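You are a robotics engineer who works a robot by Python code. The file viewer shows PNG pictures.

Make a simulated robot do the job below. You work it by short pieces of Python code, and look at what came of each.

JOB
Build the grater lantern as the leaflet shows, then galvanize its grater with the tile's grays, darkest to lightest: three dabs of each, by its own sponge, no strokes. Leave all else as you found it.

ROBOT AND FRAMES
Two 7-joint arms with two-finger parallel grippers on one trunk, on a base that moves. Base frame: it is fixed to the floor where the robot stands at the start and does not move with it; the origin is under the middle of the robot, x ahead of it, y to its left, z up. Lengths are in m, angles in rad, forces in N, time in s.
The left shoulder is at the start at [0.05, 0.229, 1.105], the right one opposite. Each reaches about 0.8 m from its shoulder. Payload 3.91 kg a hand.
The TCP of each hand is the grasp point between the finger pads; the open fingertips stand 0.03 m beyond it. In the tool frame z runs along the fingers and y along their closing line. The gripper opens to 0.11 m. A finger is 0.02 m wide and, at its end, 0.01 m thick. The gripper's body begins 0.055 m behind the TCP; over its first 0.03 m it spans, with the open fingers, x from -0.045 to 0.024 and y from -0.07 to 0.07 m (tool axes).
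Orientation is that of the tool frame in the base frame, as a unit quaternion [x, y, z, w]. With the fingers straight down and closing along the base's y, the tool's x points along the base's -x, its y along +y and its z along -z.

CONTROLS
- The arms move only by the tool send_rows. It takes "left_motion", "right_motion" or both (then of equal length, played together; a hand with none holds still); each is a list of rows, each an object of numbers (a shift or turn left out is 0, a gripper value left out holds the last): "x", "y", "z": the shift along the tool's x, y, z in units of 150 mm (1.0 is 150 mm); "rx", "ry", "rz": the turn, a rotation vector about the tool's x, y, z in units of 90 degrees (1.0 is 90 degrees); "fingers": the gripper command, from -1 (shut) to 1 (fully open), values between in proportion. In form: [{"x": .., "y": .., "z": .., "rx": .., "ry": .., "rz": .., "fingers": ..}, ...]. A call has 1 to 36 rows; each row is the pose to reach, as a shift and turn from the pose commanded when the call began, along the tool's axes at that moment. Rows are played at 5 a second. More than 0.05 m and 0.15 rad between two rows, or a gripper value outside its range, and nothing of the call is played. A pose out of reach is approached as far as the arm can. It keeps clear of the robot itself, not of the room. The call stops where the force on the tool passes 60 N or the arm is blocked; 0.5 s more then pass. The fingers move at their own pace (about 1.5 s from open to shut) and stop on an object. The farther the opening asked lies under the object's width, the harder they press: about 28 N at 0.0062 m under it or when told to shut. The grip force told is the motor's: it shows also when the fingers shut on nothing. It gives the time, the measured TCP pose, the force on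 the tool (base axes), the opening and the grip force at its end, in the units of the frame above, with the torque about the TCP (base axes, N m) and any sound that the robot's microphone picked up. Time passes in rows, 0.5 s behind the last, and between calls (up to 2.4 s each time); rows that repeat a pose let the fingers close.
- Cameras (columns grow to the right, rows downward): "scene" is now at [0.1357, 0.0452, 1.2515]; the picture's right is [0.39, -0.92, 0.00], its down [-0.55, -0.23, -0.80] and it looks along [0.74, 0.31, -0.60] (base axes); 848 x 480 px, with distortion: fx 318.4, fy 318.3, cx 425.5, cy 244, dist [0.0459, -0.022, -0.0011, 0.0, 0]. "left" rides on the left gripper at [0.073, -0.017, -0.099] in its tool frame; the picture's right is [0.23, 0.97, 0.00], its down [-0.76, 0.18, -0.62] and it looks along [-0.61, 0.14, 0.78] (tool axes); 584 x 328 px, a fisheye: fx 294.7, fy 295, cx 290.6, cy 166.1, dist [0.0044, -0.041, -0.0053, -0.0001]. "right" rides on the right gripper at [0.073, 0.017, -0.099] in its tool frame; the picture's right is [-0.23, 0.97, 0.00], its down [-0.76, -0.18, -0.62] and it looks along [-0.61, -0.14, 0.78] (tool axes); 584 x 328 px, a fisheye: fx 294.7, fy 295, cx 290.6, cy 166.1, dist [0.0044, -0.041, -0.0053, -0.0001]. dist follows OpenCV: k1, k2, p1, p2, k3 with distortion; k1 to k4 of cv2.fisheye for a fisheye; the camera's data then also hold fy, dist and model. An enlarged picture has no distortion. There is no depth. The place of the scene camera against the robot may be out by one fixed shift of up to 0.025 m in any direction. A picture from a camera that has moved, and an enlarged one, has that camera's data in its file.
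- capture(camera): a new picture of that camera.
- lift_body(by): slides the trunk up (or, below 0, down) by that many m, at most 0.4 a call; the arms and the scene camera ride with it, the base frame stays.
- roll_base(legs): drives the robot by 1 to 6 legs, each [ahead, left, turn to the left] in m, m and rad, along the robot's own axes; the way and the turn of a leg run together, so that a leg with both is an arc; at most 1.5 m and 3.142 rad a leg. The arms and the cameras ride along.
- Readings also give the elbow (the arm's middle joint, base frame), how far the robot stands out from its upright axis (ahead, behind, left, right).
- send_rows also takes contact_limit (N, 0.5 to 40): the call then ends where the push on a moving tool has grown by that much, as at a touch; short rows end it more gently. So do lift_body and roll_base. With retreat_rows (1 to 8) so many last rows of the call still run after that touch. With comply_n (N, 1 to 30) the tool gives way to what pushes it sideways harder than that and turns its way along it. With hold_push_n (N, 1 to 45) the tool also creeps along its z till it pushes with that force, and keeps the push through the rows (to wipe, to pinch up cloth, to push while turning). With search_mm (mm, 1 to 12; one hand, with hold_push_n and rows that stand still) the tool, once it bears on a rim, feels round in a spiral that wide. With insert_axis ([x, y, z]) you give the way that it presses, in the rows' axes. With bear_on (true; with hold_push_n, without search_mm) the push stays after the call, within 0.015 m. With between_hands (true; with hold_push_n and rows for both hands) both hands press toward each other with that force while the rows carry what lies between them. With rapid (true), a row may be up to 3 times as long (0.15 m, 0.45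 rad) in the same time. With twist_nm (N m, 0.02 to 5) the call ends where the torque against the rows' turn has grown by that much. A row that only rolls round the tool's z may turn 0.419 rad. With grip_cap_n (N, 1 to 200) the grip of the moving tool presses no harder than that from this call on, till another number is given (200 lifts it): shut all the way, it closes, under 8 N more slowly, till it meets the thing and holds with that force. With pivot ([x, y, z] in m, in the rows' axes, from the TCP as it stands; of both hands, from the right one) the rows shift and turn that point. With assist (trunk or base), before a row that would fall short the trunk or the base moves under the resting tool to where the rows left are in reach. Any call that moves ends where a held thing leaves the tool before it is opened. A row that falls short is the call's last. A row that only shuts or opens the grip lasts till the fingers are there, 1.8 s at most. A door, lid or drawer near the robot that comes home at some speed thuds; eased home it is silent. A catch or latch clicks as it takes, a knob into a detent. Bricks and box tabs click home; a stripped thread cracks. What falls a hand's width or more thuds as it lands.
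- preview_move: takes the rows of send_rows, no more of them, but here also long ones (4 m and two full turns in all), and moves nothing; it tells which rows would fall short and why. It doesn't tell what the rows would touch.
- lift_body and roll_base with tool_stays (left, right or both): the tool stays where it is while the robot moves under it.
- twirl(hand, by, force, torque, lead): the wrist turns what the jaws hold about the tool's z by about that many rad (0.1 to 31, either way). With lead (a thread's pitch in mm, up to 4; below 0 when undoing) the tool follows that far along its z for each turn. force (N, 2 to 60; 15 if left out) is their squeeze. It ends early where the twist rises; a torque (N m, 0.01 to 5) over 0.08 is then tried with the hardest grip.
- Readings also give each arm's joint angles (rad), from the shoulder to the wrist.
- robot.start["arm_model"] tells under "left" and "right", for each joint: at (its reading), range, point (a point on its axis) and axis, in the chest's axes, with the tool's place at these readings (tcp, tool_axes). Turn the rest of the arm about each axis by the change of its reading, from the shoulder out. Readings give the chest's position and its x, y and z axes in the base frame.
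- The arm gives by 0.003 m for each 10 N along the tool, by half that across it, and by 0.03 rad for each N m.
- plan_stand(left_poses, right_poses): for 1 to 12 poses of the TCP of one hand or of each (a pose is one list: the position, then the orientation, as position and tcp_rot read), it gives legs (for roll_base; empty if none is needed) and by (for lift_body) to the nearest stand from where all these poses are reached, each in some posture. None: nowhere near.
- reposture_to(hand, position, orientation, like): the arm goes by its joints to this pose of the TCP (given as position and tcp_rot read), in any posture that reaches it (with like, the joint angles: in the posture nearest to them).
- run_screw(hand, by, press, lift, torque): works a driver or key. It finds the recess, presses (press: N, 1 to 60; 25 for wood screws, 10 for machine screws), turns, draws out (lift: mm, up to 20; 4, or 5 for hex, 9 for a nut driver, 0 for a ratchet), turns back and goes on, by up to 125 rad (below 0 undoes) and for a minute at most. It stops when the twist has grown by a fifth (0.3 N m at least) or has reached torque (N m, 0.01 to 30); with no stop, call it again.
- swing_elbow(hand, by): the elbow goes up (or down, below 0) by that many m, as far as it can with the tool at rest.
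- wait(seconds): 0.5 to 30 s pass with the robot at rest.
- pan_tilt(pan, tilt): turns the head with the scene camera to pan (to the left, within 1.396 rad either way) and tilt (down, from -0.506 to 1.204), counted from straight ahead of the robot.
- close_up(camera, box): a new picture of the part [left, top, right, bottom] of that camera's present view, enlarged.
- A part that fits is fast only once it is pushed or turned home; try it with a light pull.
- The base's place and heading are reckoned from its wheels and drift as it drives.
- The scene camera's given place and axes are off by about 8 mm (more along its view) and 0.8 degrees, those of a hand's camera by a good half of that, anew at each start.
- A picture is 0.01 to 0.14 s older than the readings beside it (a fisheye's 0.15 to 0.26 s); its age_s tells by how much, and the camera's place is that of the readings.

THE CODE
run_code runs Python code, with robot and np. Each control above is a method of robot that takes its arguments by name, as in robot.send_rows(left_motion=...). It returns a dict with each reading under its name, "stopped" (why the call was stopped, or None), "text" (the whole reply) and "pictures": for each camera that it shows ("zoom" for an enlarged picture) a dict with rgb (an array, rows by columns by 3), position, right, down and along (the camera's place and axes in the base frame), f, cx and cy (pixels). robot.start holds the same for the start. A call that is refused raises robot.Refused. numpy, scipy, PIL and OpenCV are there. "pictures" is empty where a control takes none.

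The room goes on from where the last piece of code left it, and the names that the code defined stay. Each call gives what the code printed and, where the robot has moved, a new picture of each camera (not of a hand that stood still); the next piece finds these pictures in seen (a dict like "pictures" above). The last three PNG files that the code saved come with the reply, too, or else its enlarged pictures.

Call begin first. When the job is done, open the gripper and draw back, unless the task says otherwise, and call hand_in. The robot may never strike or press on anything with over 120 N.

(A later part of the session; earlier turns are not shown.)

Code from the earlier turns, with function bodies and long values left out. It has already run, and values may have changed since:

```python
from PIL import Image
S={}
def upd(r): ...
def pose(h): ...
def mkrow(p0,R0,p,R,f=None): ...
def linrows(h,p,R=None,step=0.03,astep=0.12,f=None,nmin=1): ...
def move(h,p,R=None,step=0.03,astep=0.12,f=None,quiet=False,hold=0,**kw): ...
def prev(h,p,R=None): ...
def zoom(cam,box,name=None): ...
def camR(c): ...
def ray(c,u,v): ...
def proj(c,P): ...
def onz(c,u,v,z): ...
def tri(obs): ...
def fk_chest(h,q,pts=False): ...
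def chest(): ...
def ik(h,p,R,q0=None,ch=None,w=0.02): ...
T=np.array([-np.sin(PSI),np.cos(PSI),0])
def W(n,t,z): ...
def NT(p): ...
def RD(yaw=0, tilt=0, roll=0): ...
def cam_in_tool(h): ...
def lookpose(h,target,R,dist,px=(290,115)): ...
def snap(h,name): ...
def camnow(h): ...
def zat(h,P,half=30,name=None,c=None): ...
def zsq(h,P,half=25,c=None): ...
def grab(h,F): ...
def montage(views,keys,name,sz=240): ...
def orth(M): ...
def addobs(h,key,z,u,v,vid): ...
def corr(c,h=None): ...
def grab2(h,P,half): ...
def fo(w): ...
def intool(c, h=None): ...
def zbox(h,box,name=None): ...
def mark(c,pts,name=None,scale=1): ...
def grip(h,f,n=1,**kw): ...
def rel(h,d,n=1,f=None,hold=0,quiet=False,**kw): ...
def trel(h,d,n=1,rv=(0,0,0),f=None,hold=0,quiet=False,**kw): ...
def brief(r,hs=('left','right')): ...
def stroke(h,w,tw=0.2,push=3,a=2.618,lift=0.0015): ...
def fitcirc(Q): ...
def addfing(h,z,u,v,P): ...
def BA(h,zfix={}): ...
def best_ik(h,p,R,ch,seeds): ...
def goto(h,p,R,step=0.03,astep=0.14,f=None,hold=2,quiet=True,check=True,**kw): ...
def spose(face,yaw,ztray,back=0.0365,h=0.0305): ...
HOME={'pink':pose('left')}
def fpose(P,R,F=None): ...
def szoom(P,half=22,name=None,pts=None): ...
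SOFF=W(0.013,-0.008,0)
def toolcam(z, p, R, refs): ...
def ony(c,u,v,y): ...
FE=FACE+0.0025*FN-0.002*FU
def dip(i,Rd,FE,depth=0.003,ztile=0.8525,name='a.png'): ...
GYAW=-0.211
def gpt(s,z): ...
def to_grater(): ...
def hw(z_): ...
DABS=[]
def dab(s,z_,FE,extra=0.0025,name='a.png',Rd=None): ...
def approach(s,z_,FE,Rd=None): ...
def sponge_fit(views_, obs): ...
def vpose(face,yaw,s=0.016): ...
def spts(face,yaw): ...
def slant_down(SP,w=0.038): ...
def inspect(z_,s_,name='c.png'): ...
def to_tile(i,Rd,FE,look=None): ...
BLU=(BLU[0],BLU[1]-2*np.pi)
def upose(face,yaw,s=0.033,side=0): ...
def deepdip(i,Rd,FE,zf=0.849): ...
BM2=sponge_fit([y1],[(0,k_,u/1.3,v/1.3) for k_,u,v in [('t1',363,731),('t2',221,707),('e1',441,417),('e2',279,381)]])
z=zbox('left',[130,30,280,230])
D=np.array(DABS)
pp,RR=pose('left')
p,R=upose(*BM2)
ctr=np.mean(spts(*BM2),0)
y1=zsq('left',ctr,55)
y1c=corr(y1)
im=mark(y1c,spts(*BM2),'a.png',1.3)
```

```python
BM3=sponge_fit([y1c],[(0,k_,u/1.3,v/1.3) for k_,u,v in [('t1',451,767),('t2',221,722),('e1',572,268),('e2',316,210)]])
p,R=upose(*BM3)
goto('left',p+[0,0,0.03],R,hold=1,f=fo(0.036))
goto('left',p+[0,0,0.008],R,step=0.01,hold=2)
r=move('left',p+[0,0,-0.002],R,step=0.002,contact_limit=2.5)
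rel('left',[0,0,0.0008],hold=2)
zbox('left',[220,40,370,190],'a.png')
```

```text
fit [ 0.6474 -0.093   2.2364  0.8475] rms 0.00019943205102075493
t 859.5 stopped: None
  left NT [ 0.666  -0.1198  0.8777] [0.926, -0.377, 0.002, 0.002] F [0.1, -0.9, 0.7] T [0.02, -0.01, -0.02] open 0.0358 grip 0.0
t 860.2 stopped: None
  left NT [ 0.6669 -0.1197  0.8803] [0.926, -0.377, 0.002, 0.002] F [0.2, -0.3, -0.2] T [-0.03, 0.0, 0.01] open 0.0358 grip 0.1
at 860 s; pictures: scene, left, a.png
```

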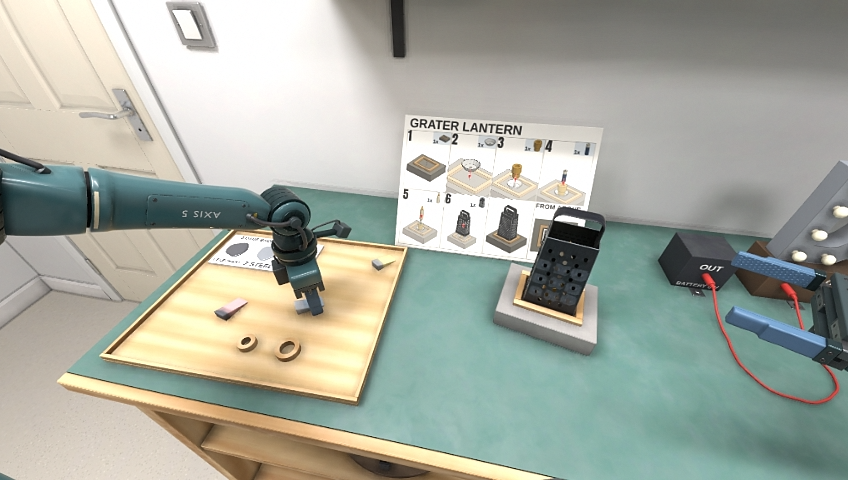

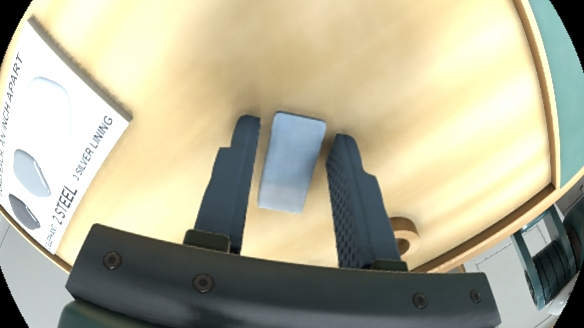

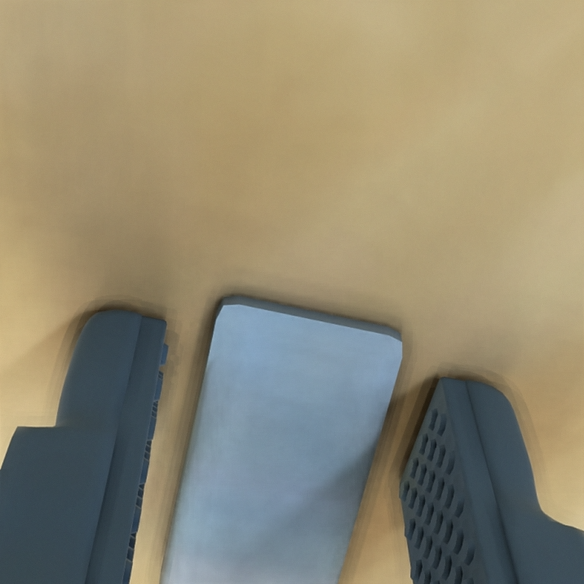

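```python
rel('left',[0,0,-0.0018],2,hold=2,contact_limit=2.5)
trel('left',[0,0,0],4,f=fo(0.015),hold=2)
HOME['bup']=pose('left')
rel('left',[0,0,0.012],3,quiet=True); rel('left',[0,0,0.04],3,hold=2)
zbox('left',[220,40,370,230],'a.png')
pp,RR=pose('left'); szoom(pp+RR.apply([0,0,0.025])+SOFF,24,'b.png')
```

```text
t 861.2 stopped: None
  left NT [ 0.6666 -0.1205  0.8787] [0.926, -0.377, 0.002, 0.002] F [-0.7, 0.7, 1.6] T [0.03, -0.01, 0.02] open 0.0358 grip 0.1
t 863.0 stopped: None
  left NT [ 0.6667 -0.1209  0.8786] [0.926, -0.378, 0.001, 0.001] F [0.0, 0.2, 2.8] T [0.0, 0.04, 0.0] open 0.0143 grip 1.0
t 865.8 stopped: None
  left NT [ 0.6677 -0.1197  0.9296] [0.926, -0.376, 0.003, 0.001] F [-0.4, -0.7, -0.5] T [-0.02, -0.01, 0.0] open 0.0137 grip 1.1
at 866 s; pictures: scene, left, a.png, b.png
```

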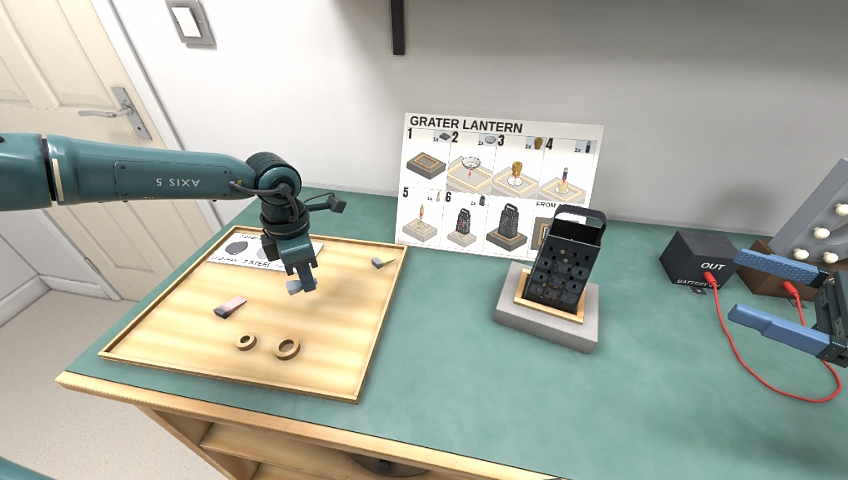

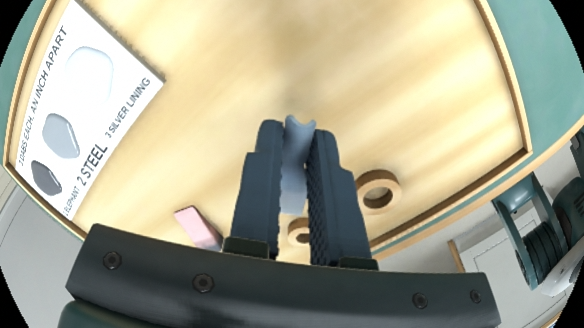

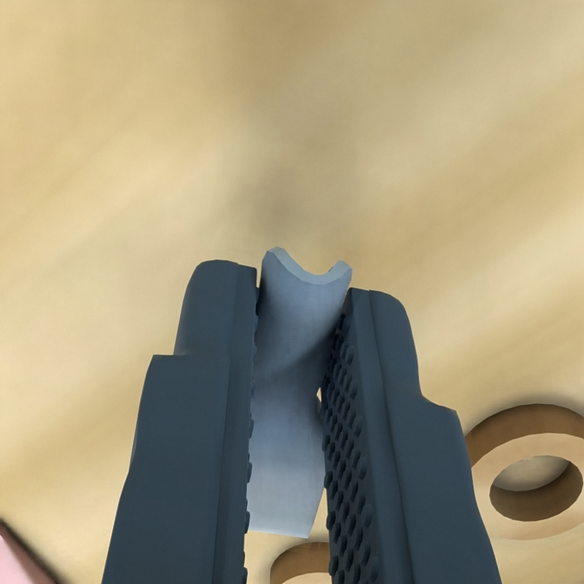

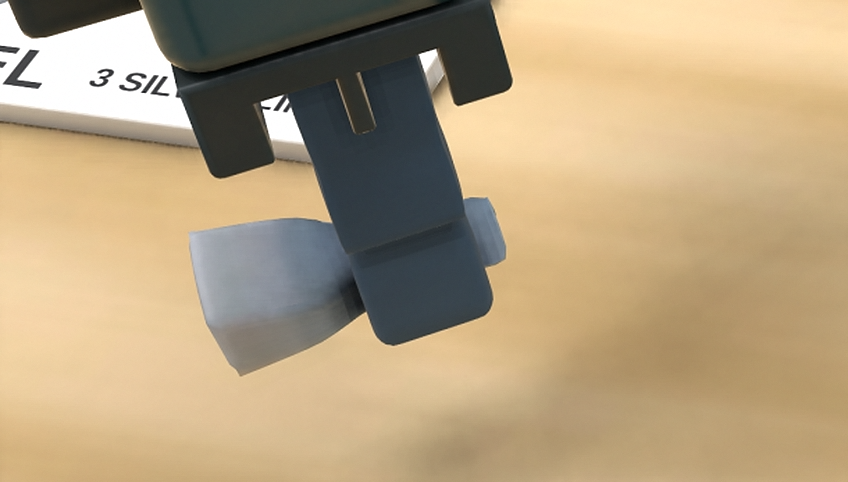

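```python
ph,Rh=upose(BLU[0]+T*0.004,-0.488)
print(NT(ph),Rh.as_quat())
goto('left',W(0.65,-0.17,0.94),RD(0.85,0),hold=0)
goto('left',ph+[0,0,0.045],Rh,hold=2)
goto('left',ph+[0,0,0.016],Rh,step=0.01,hold=3)
zbox('left',[200,40,400,240],'a.png')
pp,RR=pose('left'); szoom(pp+RR.apply([0,0,0.025])+SOFF,30,'b.png'); print(NT(pp))
```

```text
[ 0.6344 -0.2243  0.879 ] [0.1756 0.9845 0.     0.    ]
[ 0.6337 -0.2247  0.8945]
at 873 s; pictures: scene, left, a.png, b.png
```

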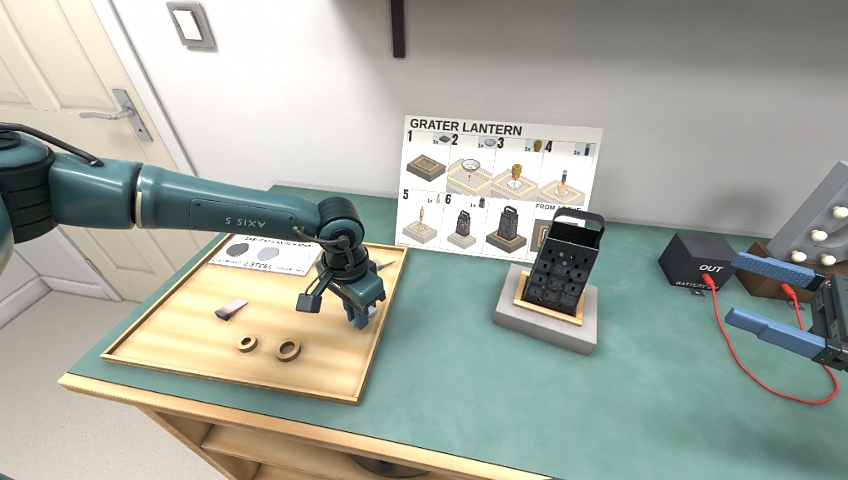

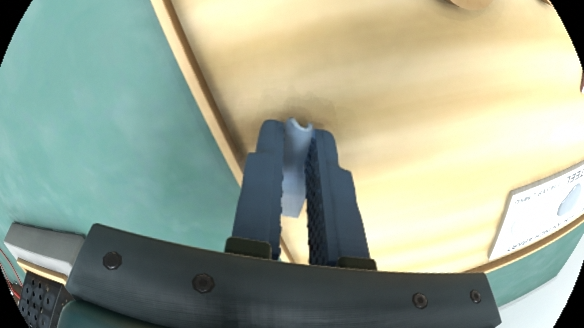

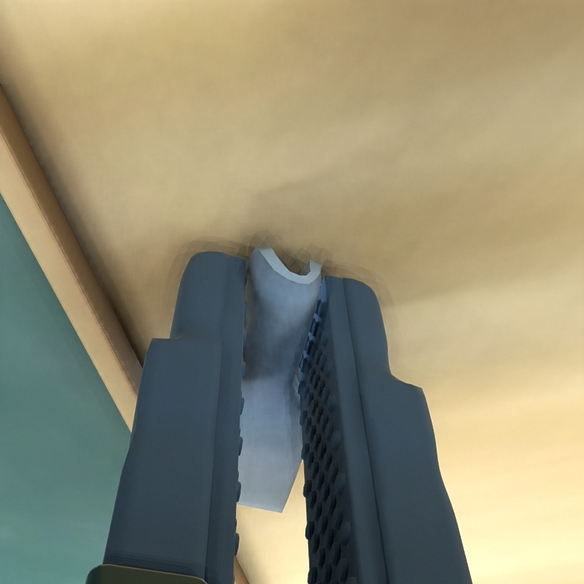

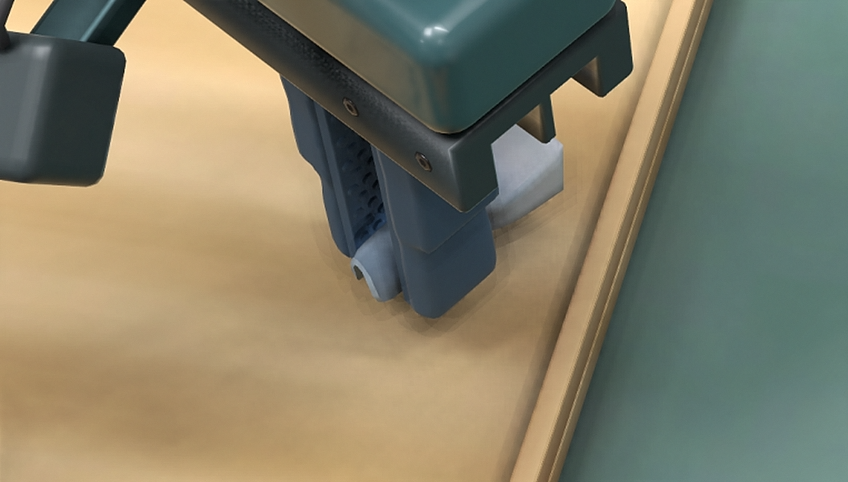

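```python
r=move('left',ph+[0,0,0.002],Rh,step=0.003,hold=2,contact_limit=3)
trel('left',[0,0,0],4,f=fo(0.033),hold=2)
rel('left',[0,0,0.015],4,quiet=True); rel('left',[0,0,0.05],3,hold=3,f=fo(0.045))
y2=corr(zsq('left',np.mean(spts(BLU[0],-0.488),0),65))
mark(y2,spts(BLU[0],-0.488),'a.png',1.3)
szoom(np.mean(spts(BLU[0],-0.488),0)+SOFF,30,'b.png')
```

```text
t 875.1 stopped: None
  left NT [ 0.6356 -0.2234  0.8817] [0.175, 0.985, -0.001, -0.002] F [0.9, -0.5, -1.2] T [0.0, 0.01, -0.01] open 0.0144 grip 1.1
t 876.9 stopped: None
  left NT [ 0.6356 -0.2234  0.8817] [0.175, 0.985, -0.001, -0.002] F [0.1, 0.2, 0.5] T [0.02, 0.03, -0.01] open 0.0334 grip 0.1
t 879.3 stopped: None
  left NT [ 0.6351 -0.223   0.9463] [0.175, 0.985, -0.002, -0.003] F [0.8, -0.7, 0.5] T [-0.03, -0.01, -0.02] open 0.0454 grip 0.0
at 879 s; pictures: scene, left, a.png, b.png
```

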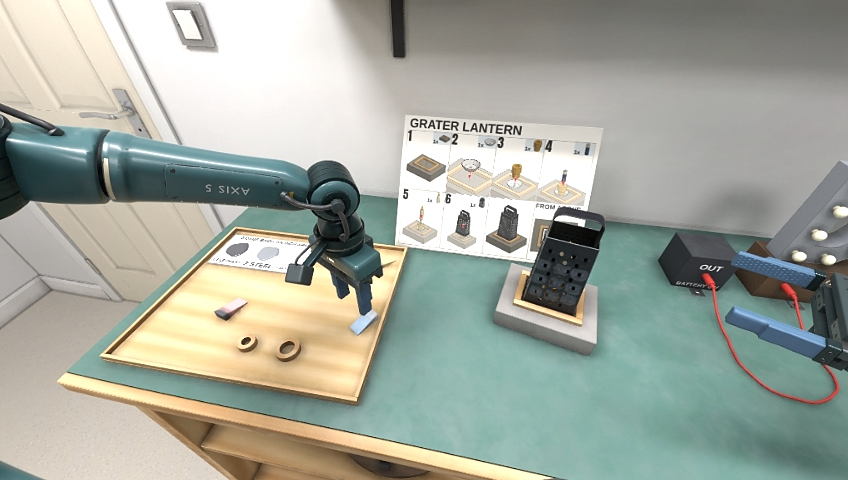

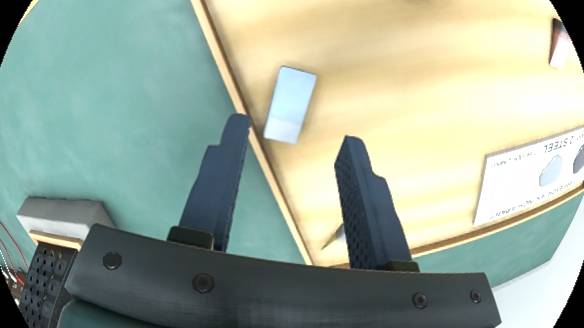

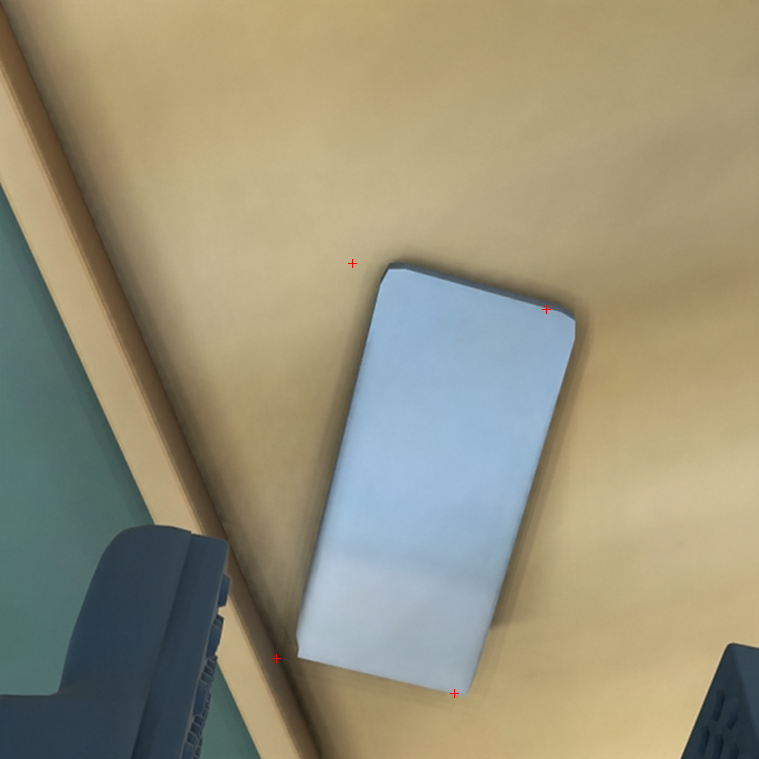

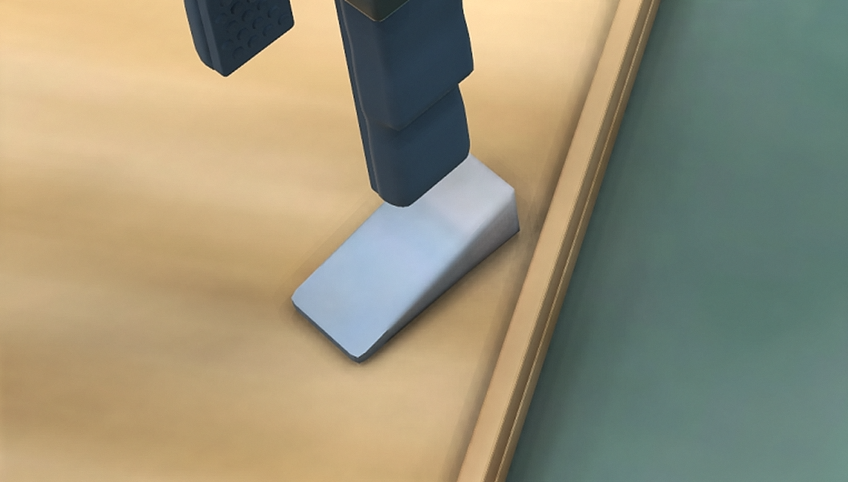

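```python
goto('left',W(0.60,-0.15,1.06),RD(-0.2,0),hold=0,f=1)
goto('left',W(0.47,-0.05,1.10),RD(0.3,0),hold=2,f=1)
z1=szoom(gpt(0,0.965)+SOFF,62)
z2=szoom(W(0.69,-0.04,0.85)+SOFF,95)
Image.fromarray(z1['rgb']).save('a.png'); Image.fromarray(z2['rgb']).save('b.png')
Image.fromarray(robot.start['pictures']['scene']['rgb']).save('c.png')
print(NT(pose('left')[0]),NT(pose('right')[0]),S['left_opening'],S['right_opening'])
```

```text
[ 0.4715 -0.05    1.0993] [ 0.6451 -0.7562  1.0555] 0.1099 0.1096
at 883 s; pictures: scene, left, a.png, b.png, c.png
```

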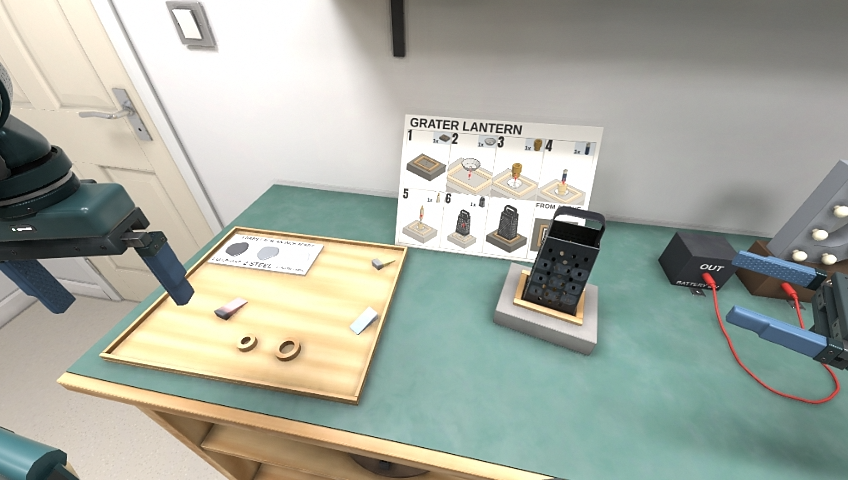

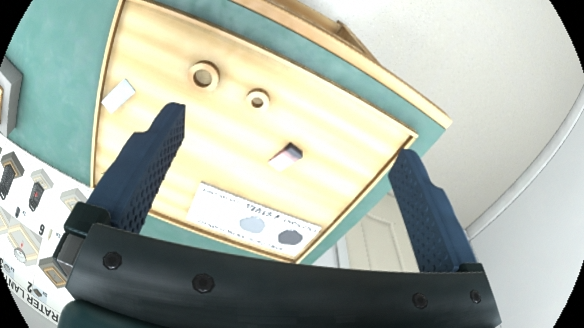

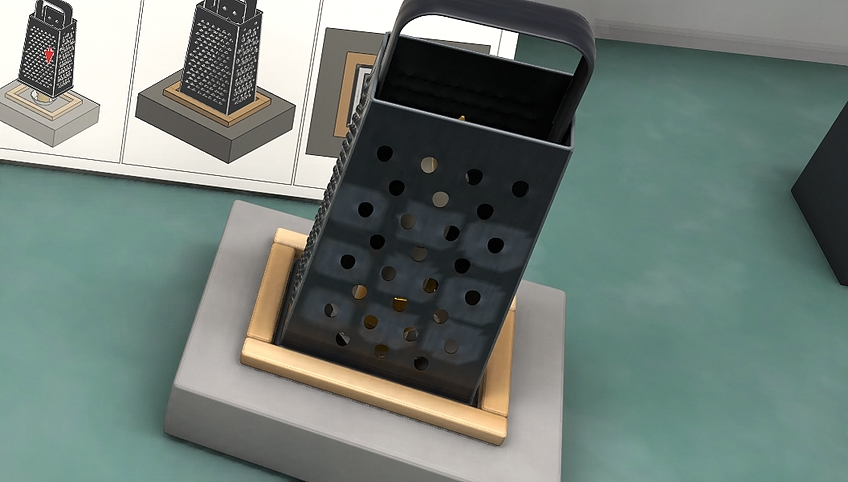

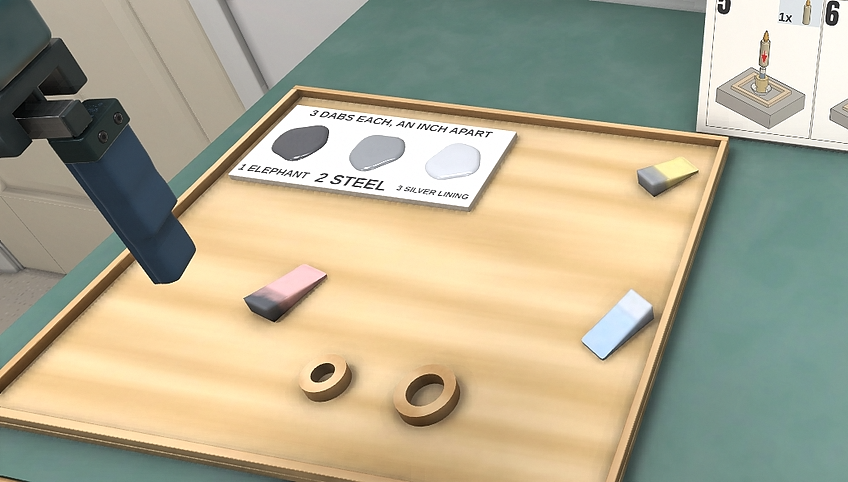

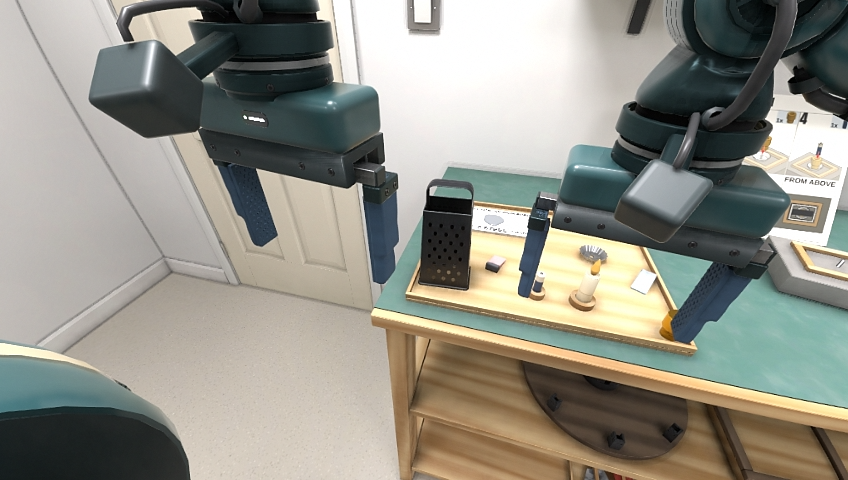

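```python
p,R=pose('right')
try:
    goto('right',W(0.52,-0.80,1.10),R,hold=2,f=1)
except AssertionError as e:
    print(e)
r=robot.wait(seconds=2); upd(r)
print(NT(pose('right')[0]), S['right_wrist_force'],S['left_wrist_force'])
z1=szoom(gpt(0,0.955)+SOFF,40)
im=np.clip((z1['rgb'].astype(float)-15)/(130-15),0,1)*255
Image.fromarray(im.astype(np.uint8)).save('a.png')
```

```text
[ 0.5196 -0.8     1.1014] [-0.4, 0.3, -0.3] [0.5, 0.2, -0.5]
at 886 s; pictures: scene, right, a.png
```

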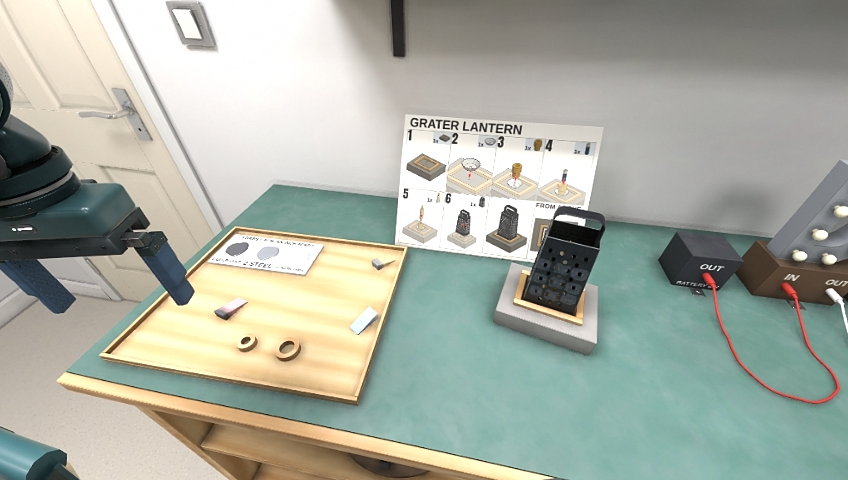

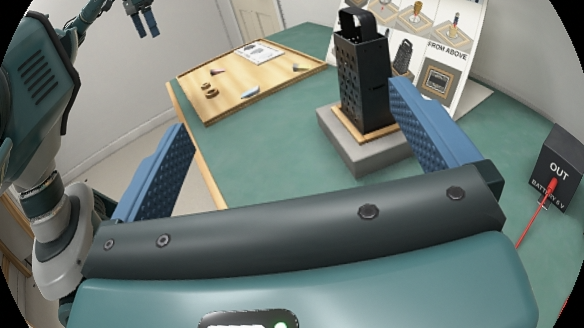

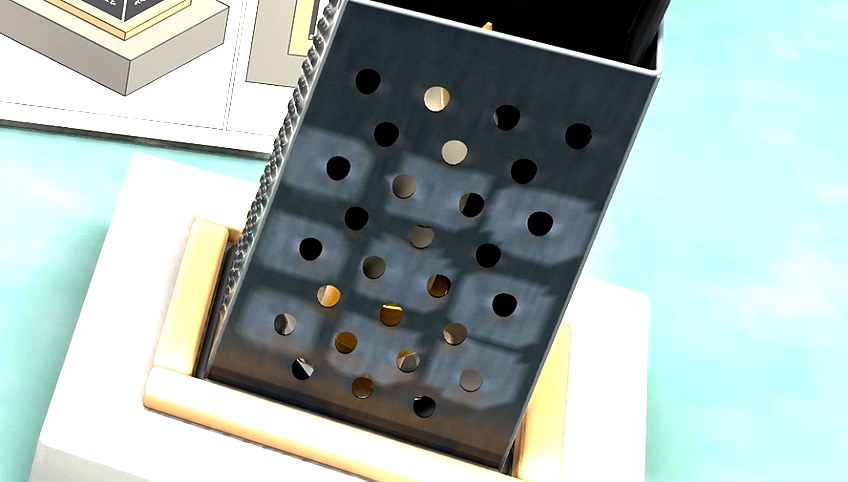

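Request:
hand_in()

```text
Handed in.
```

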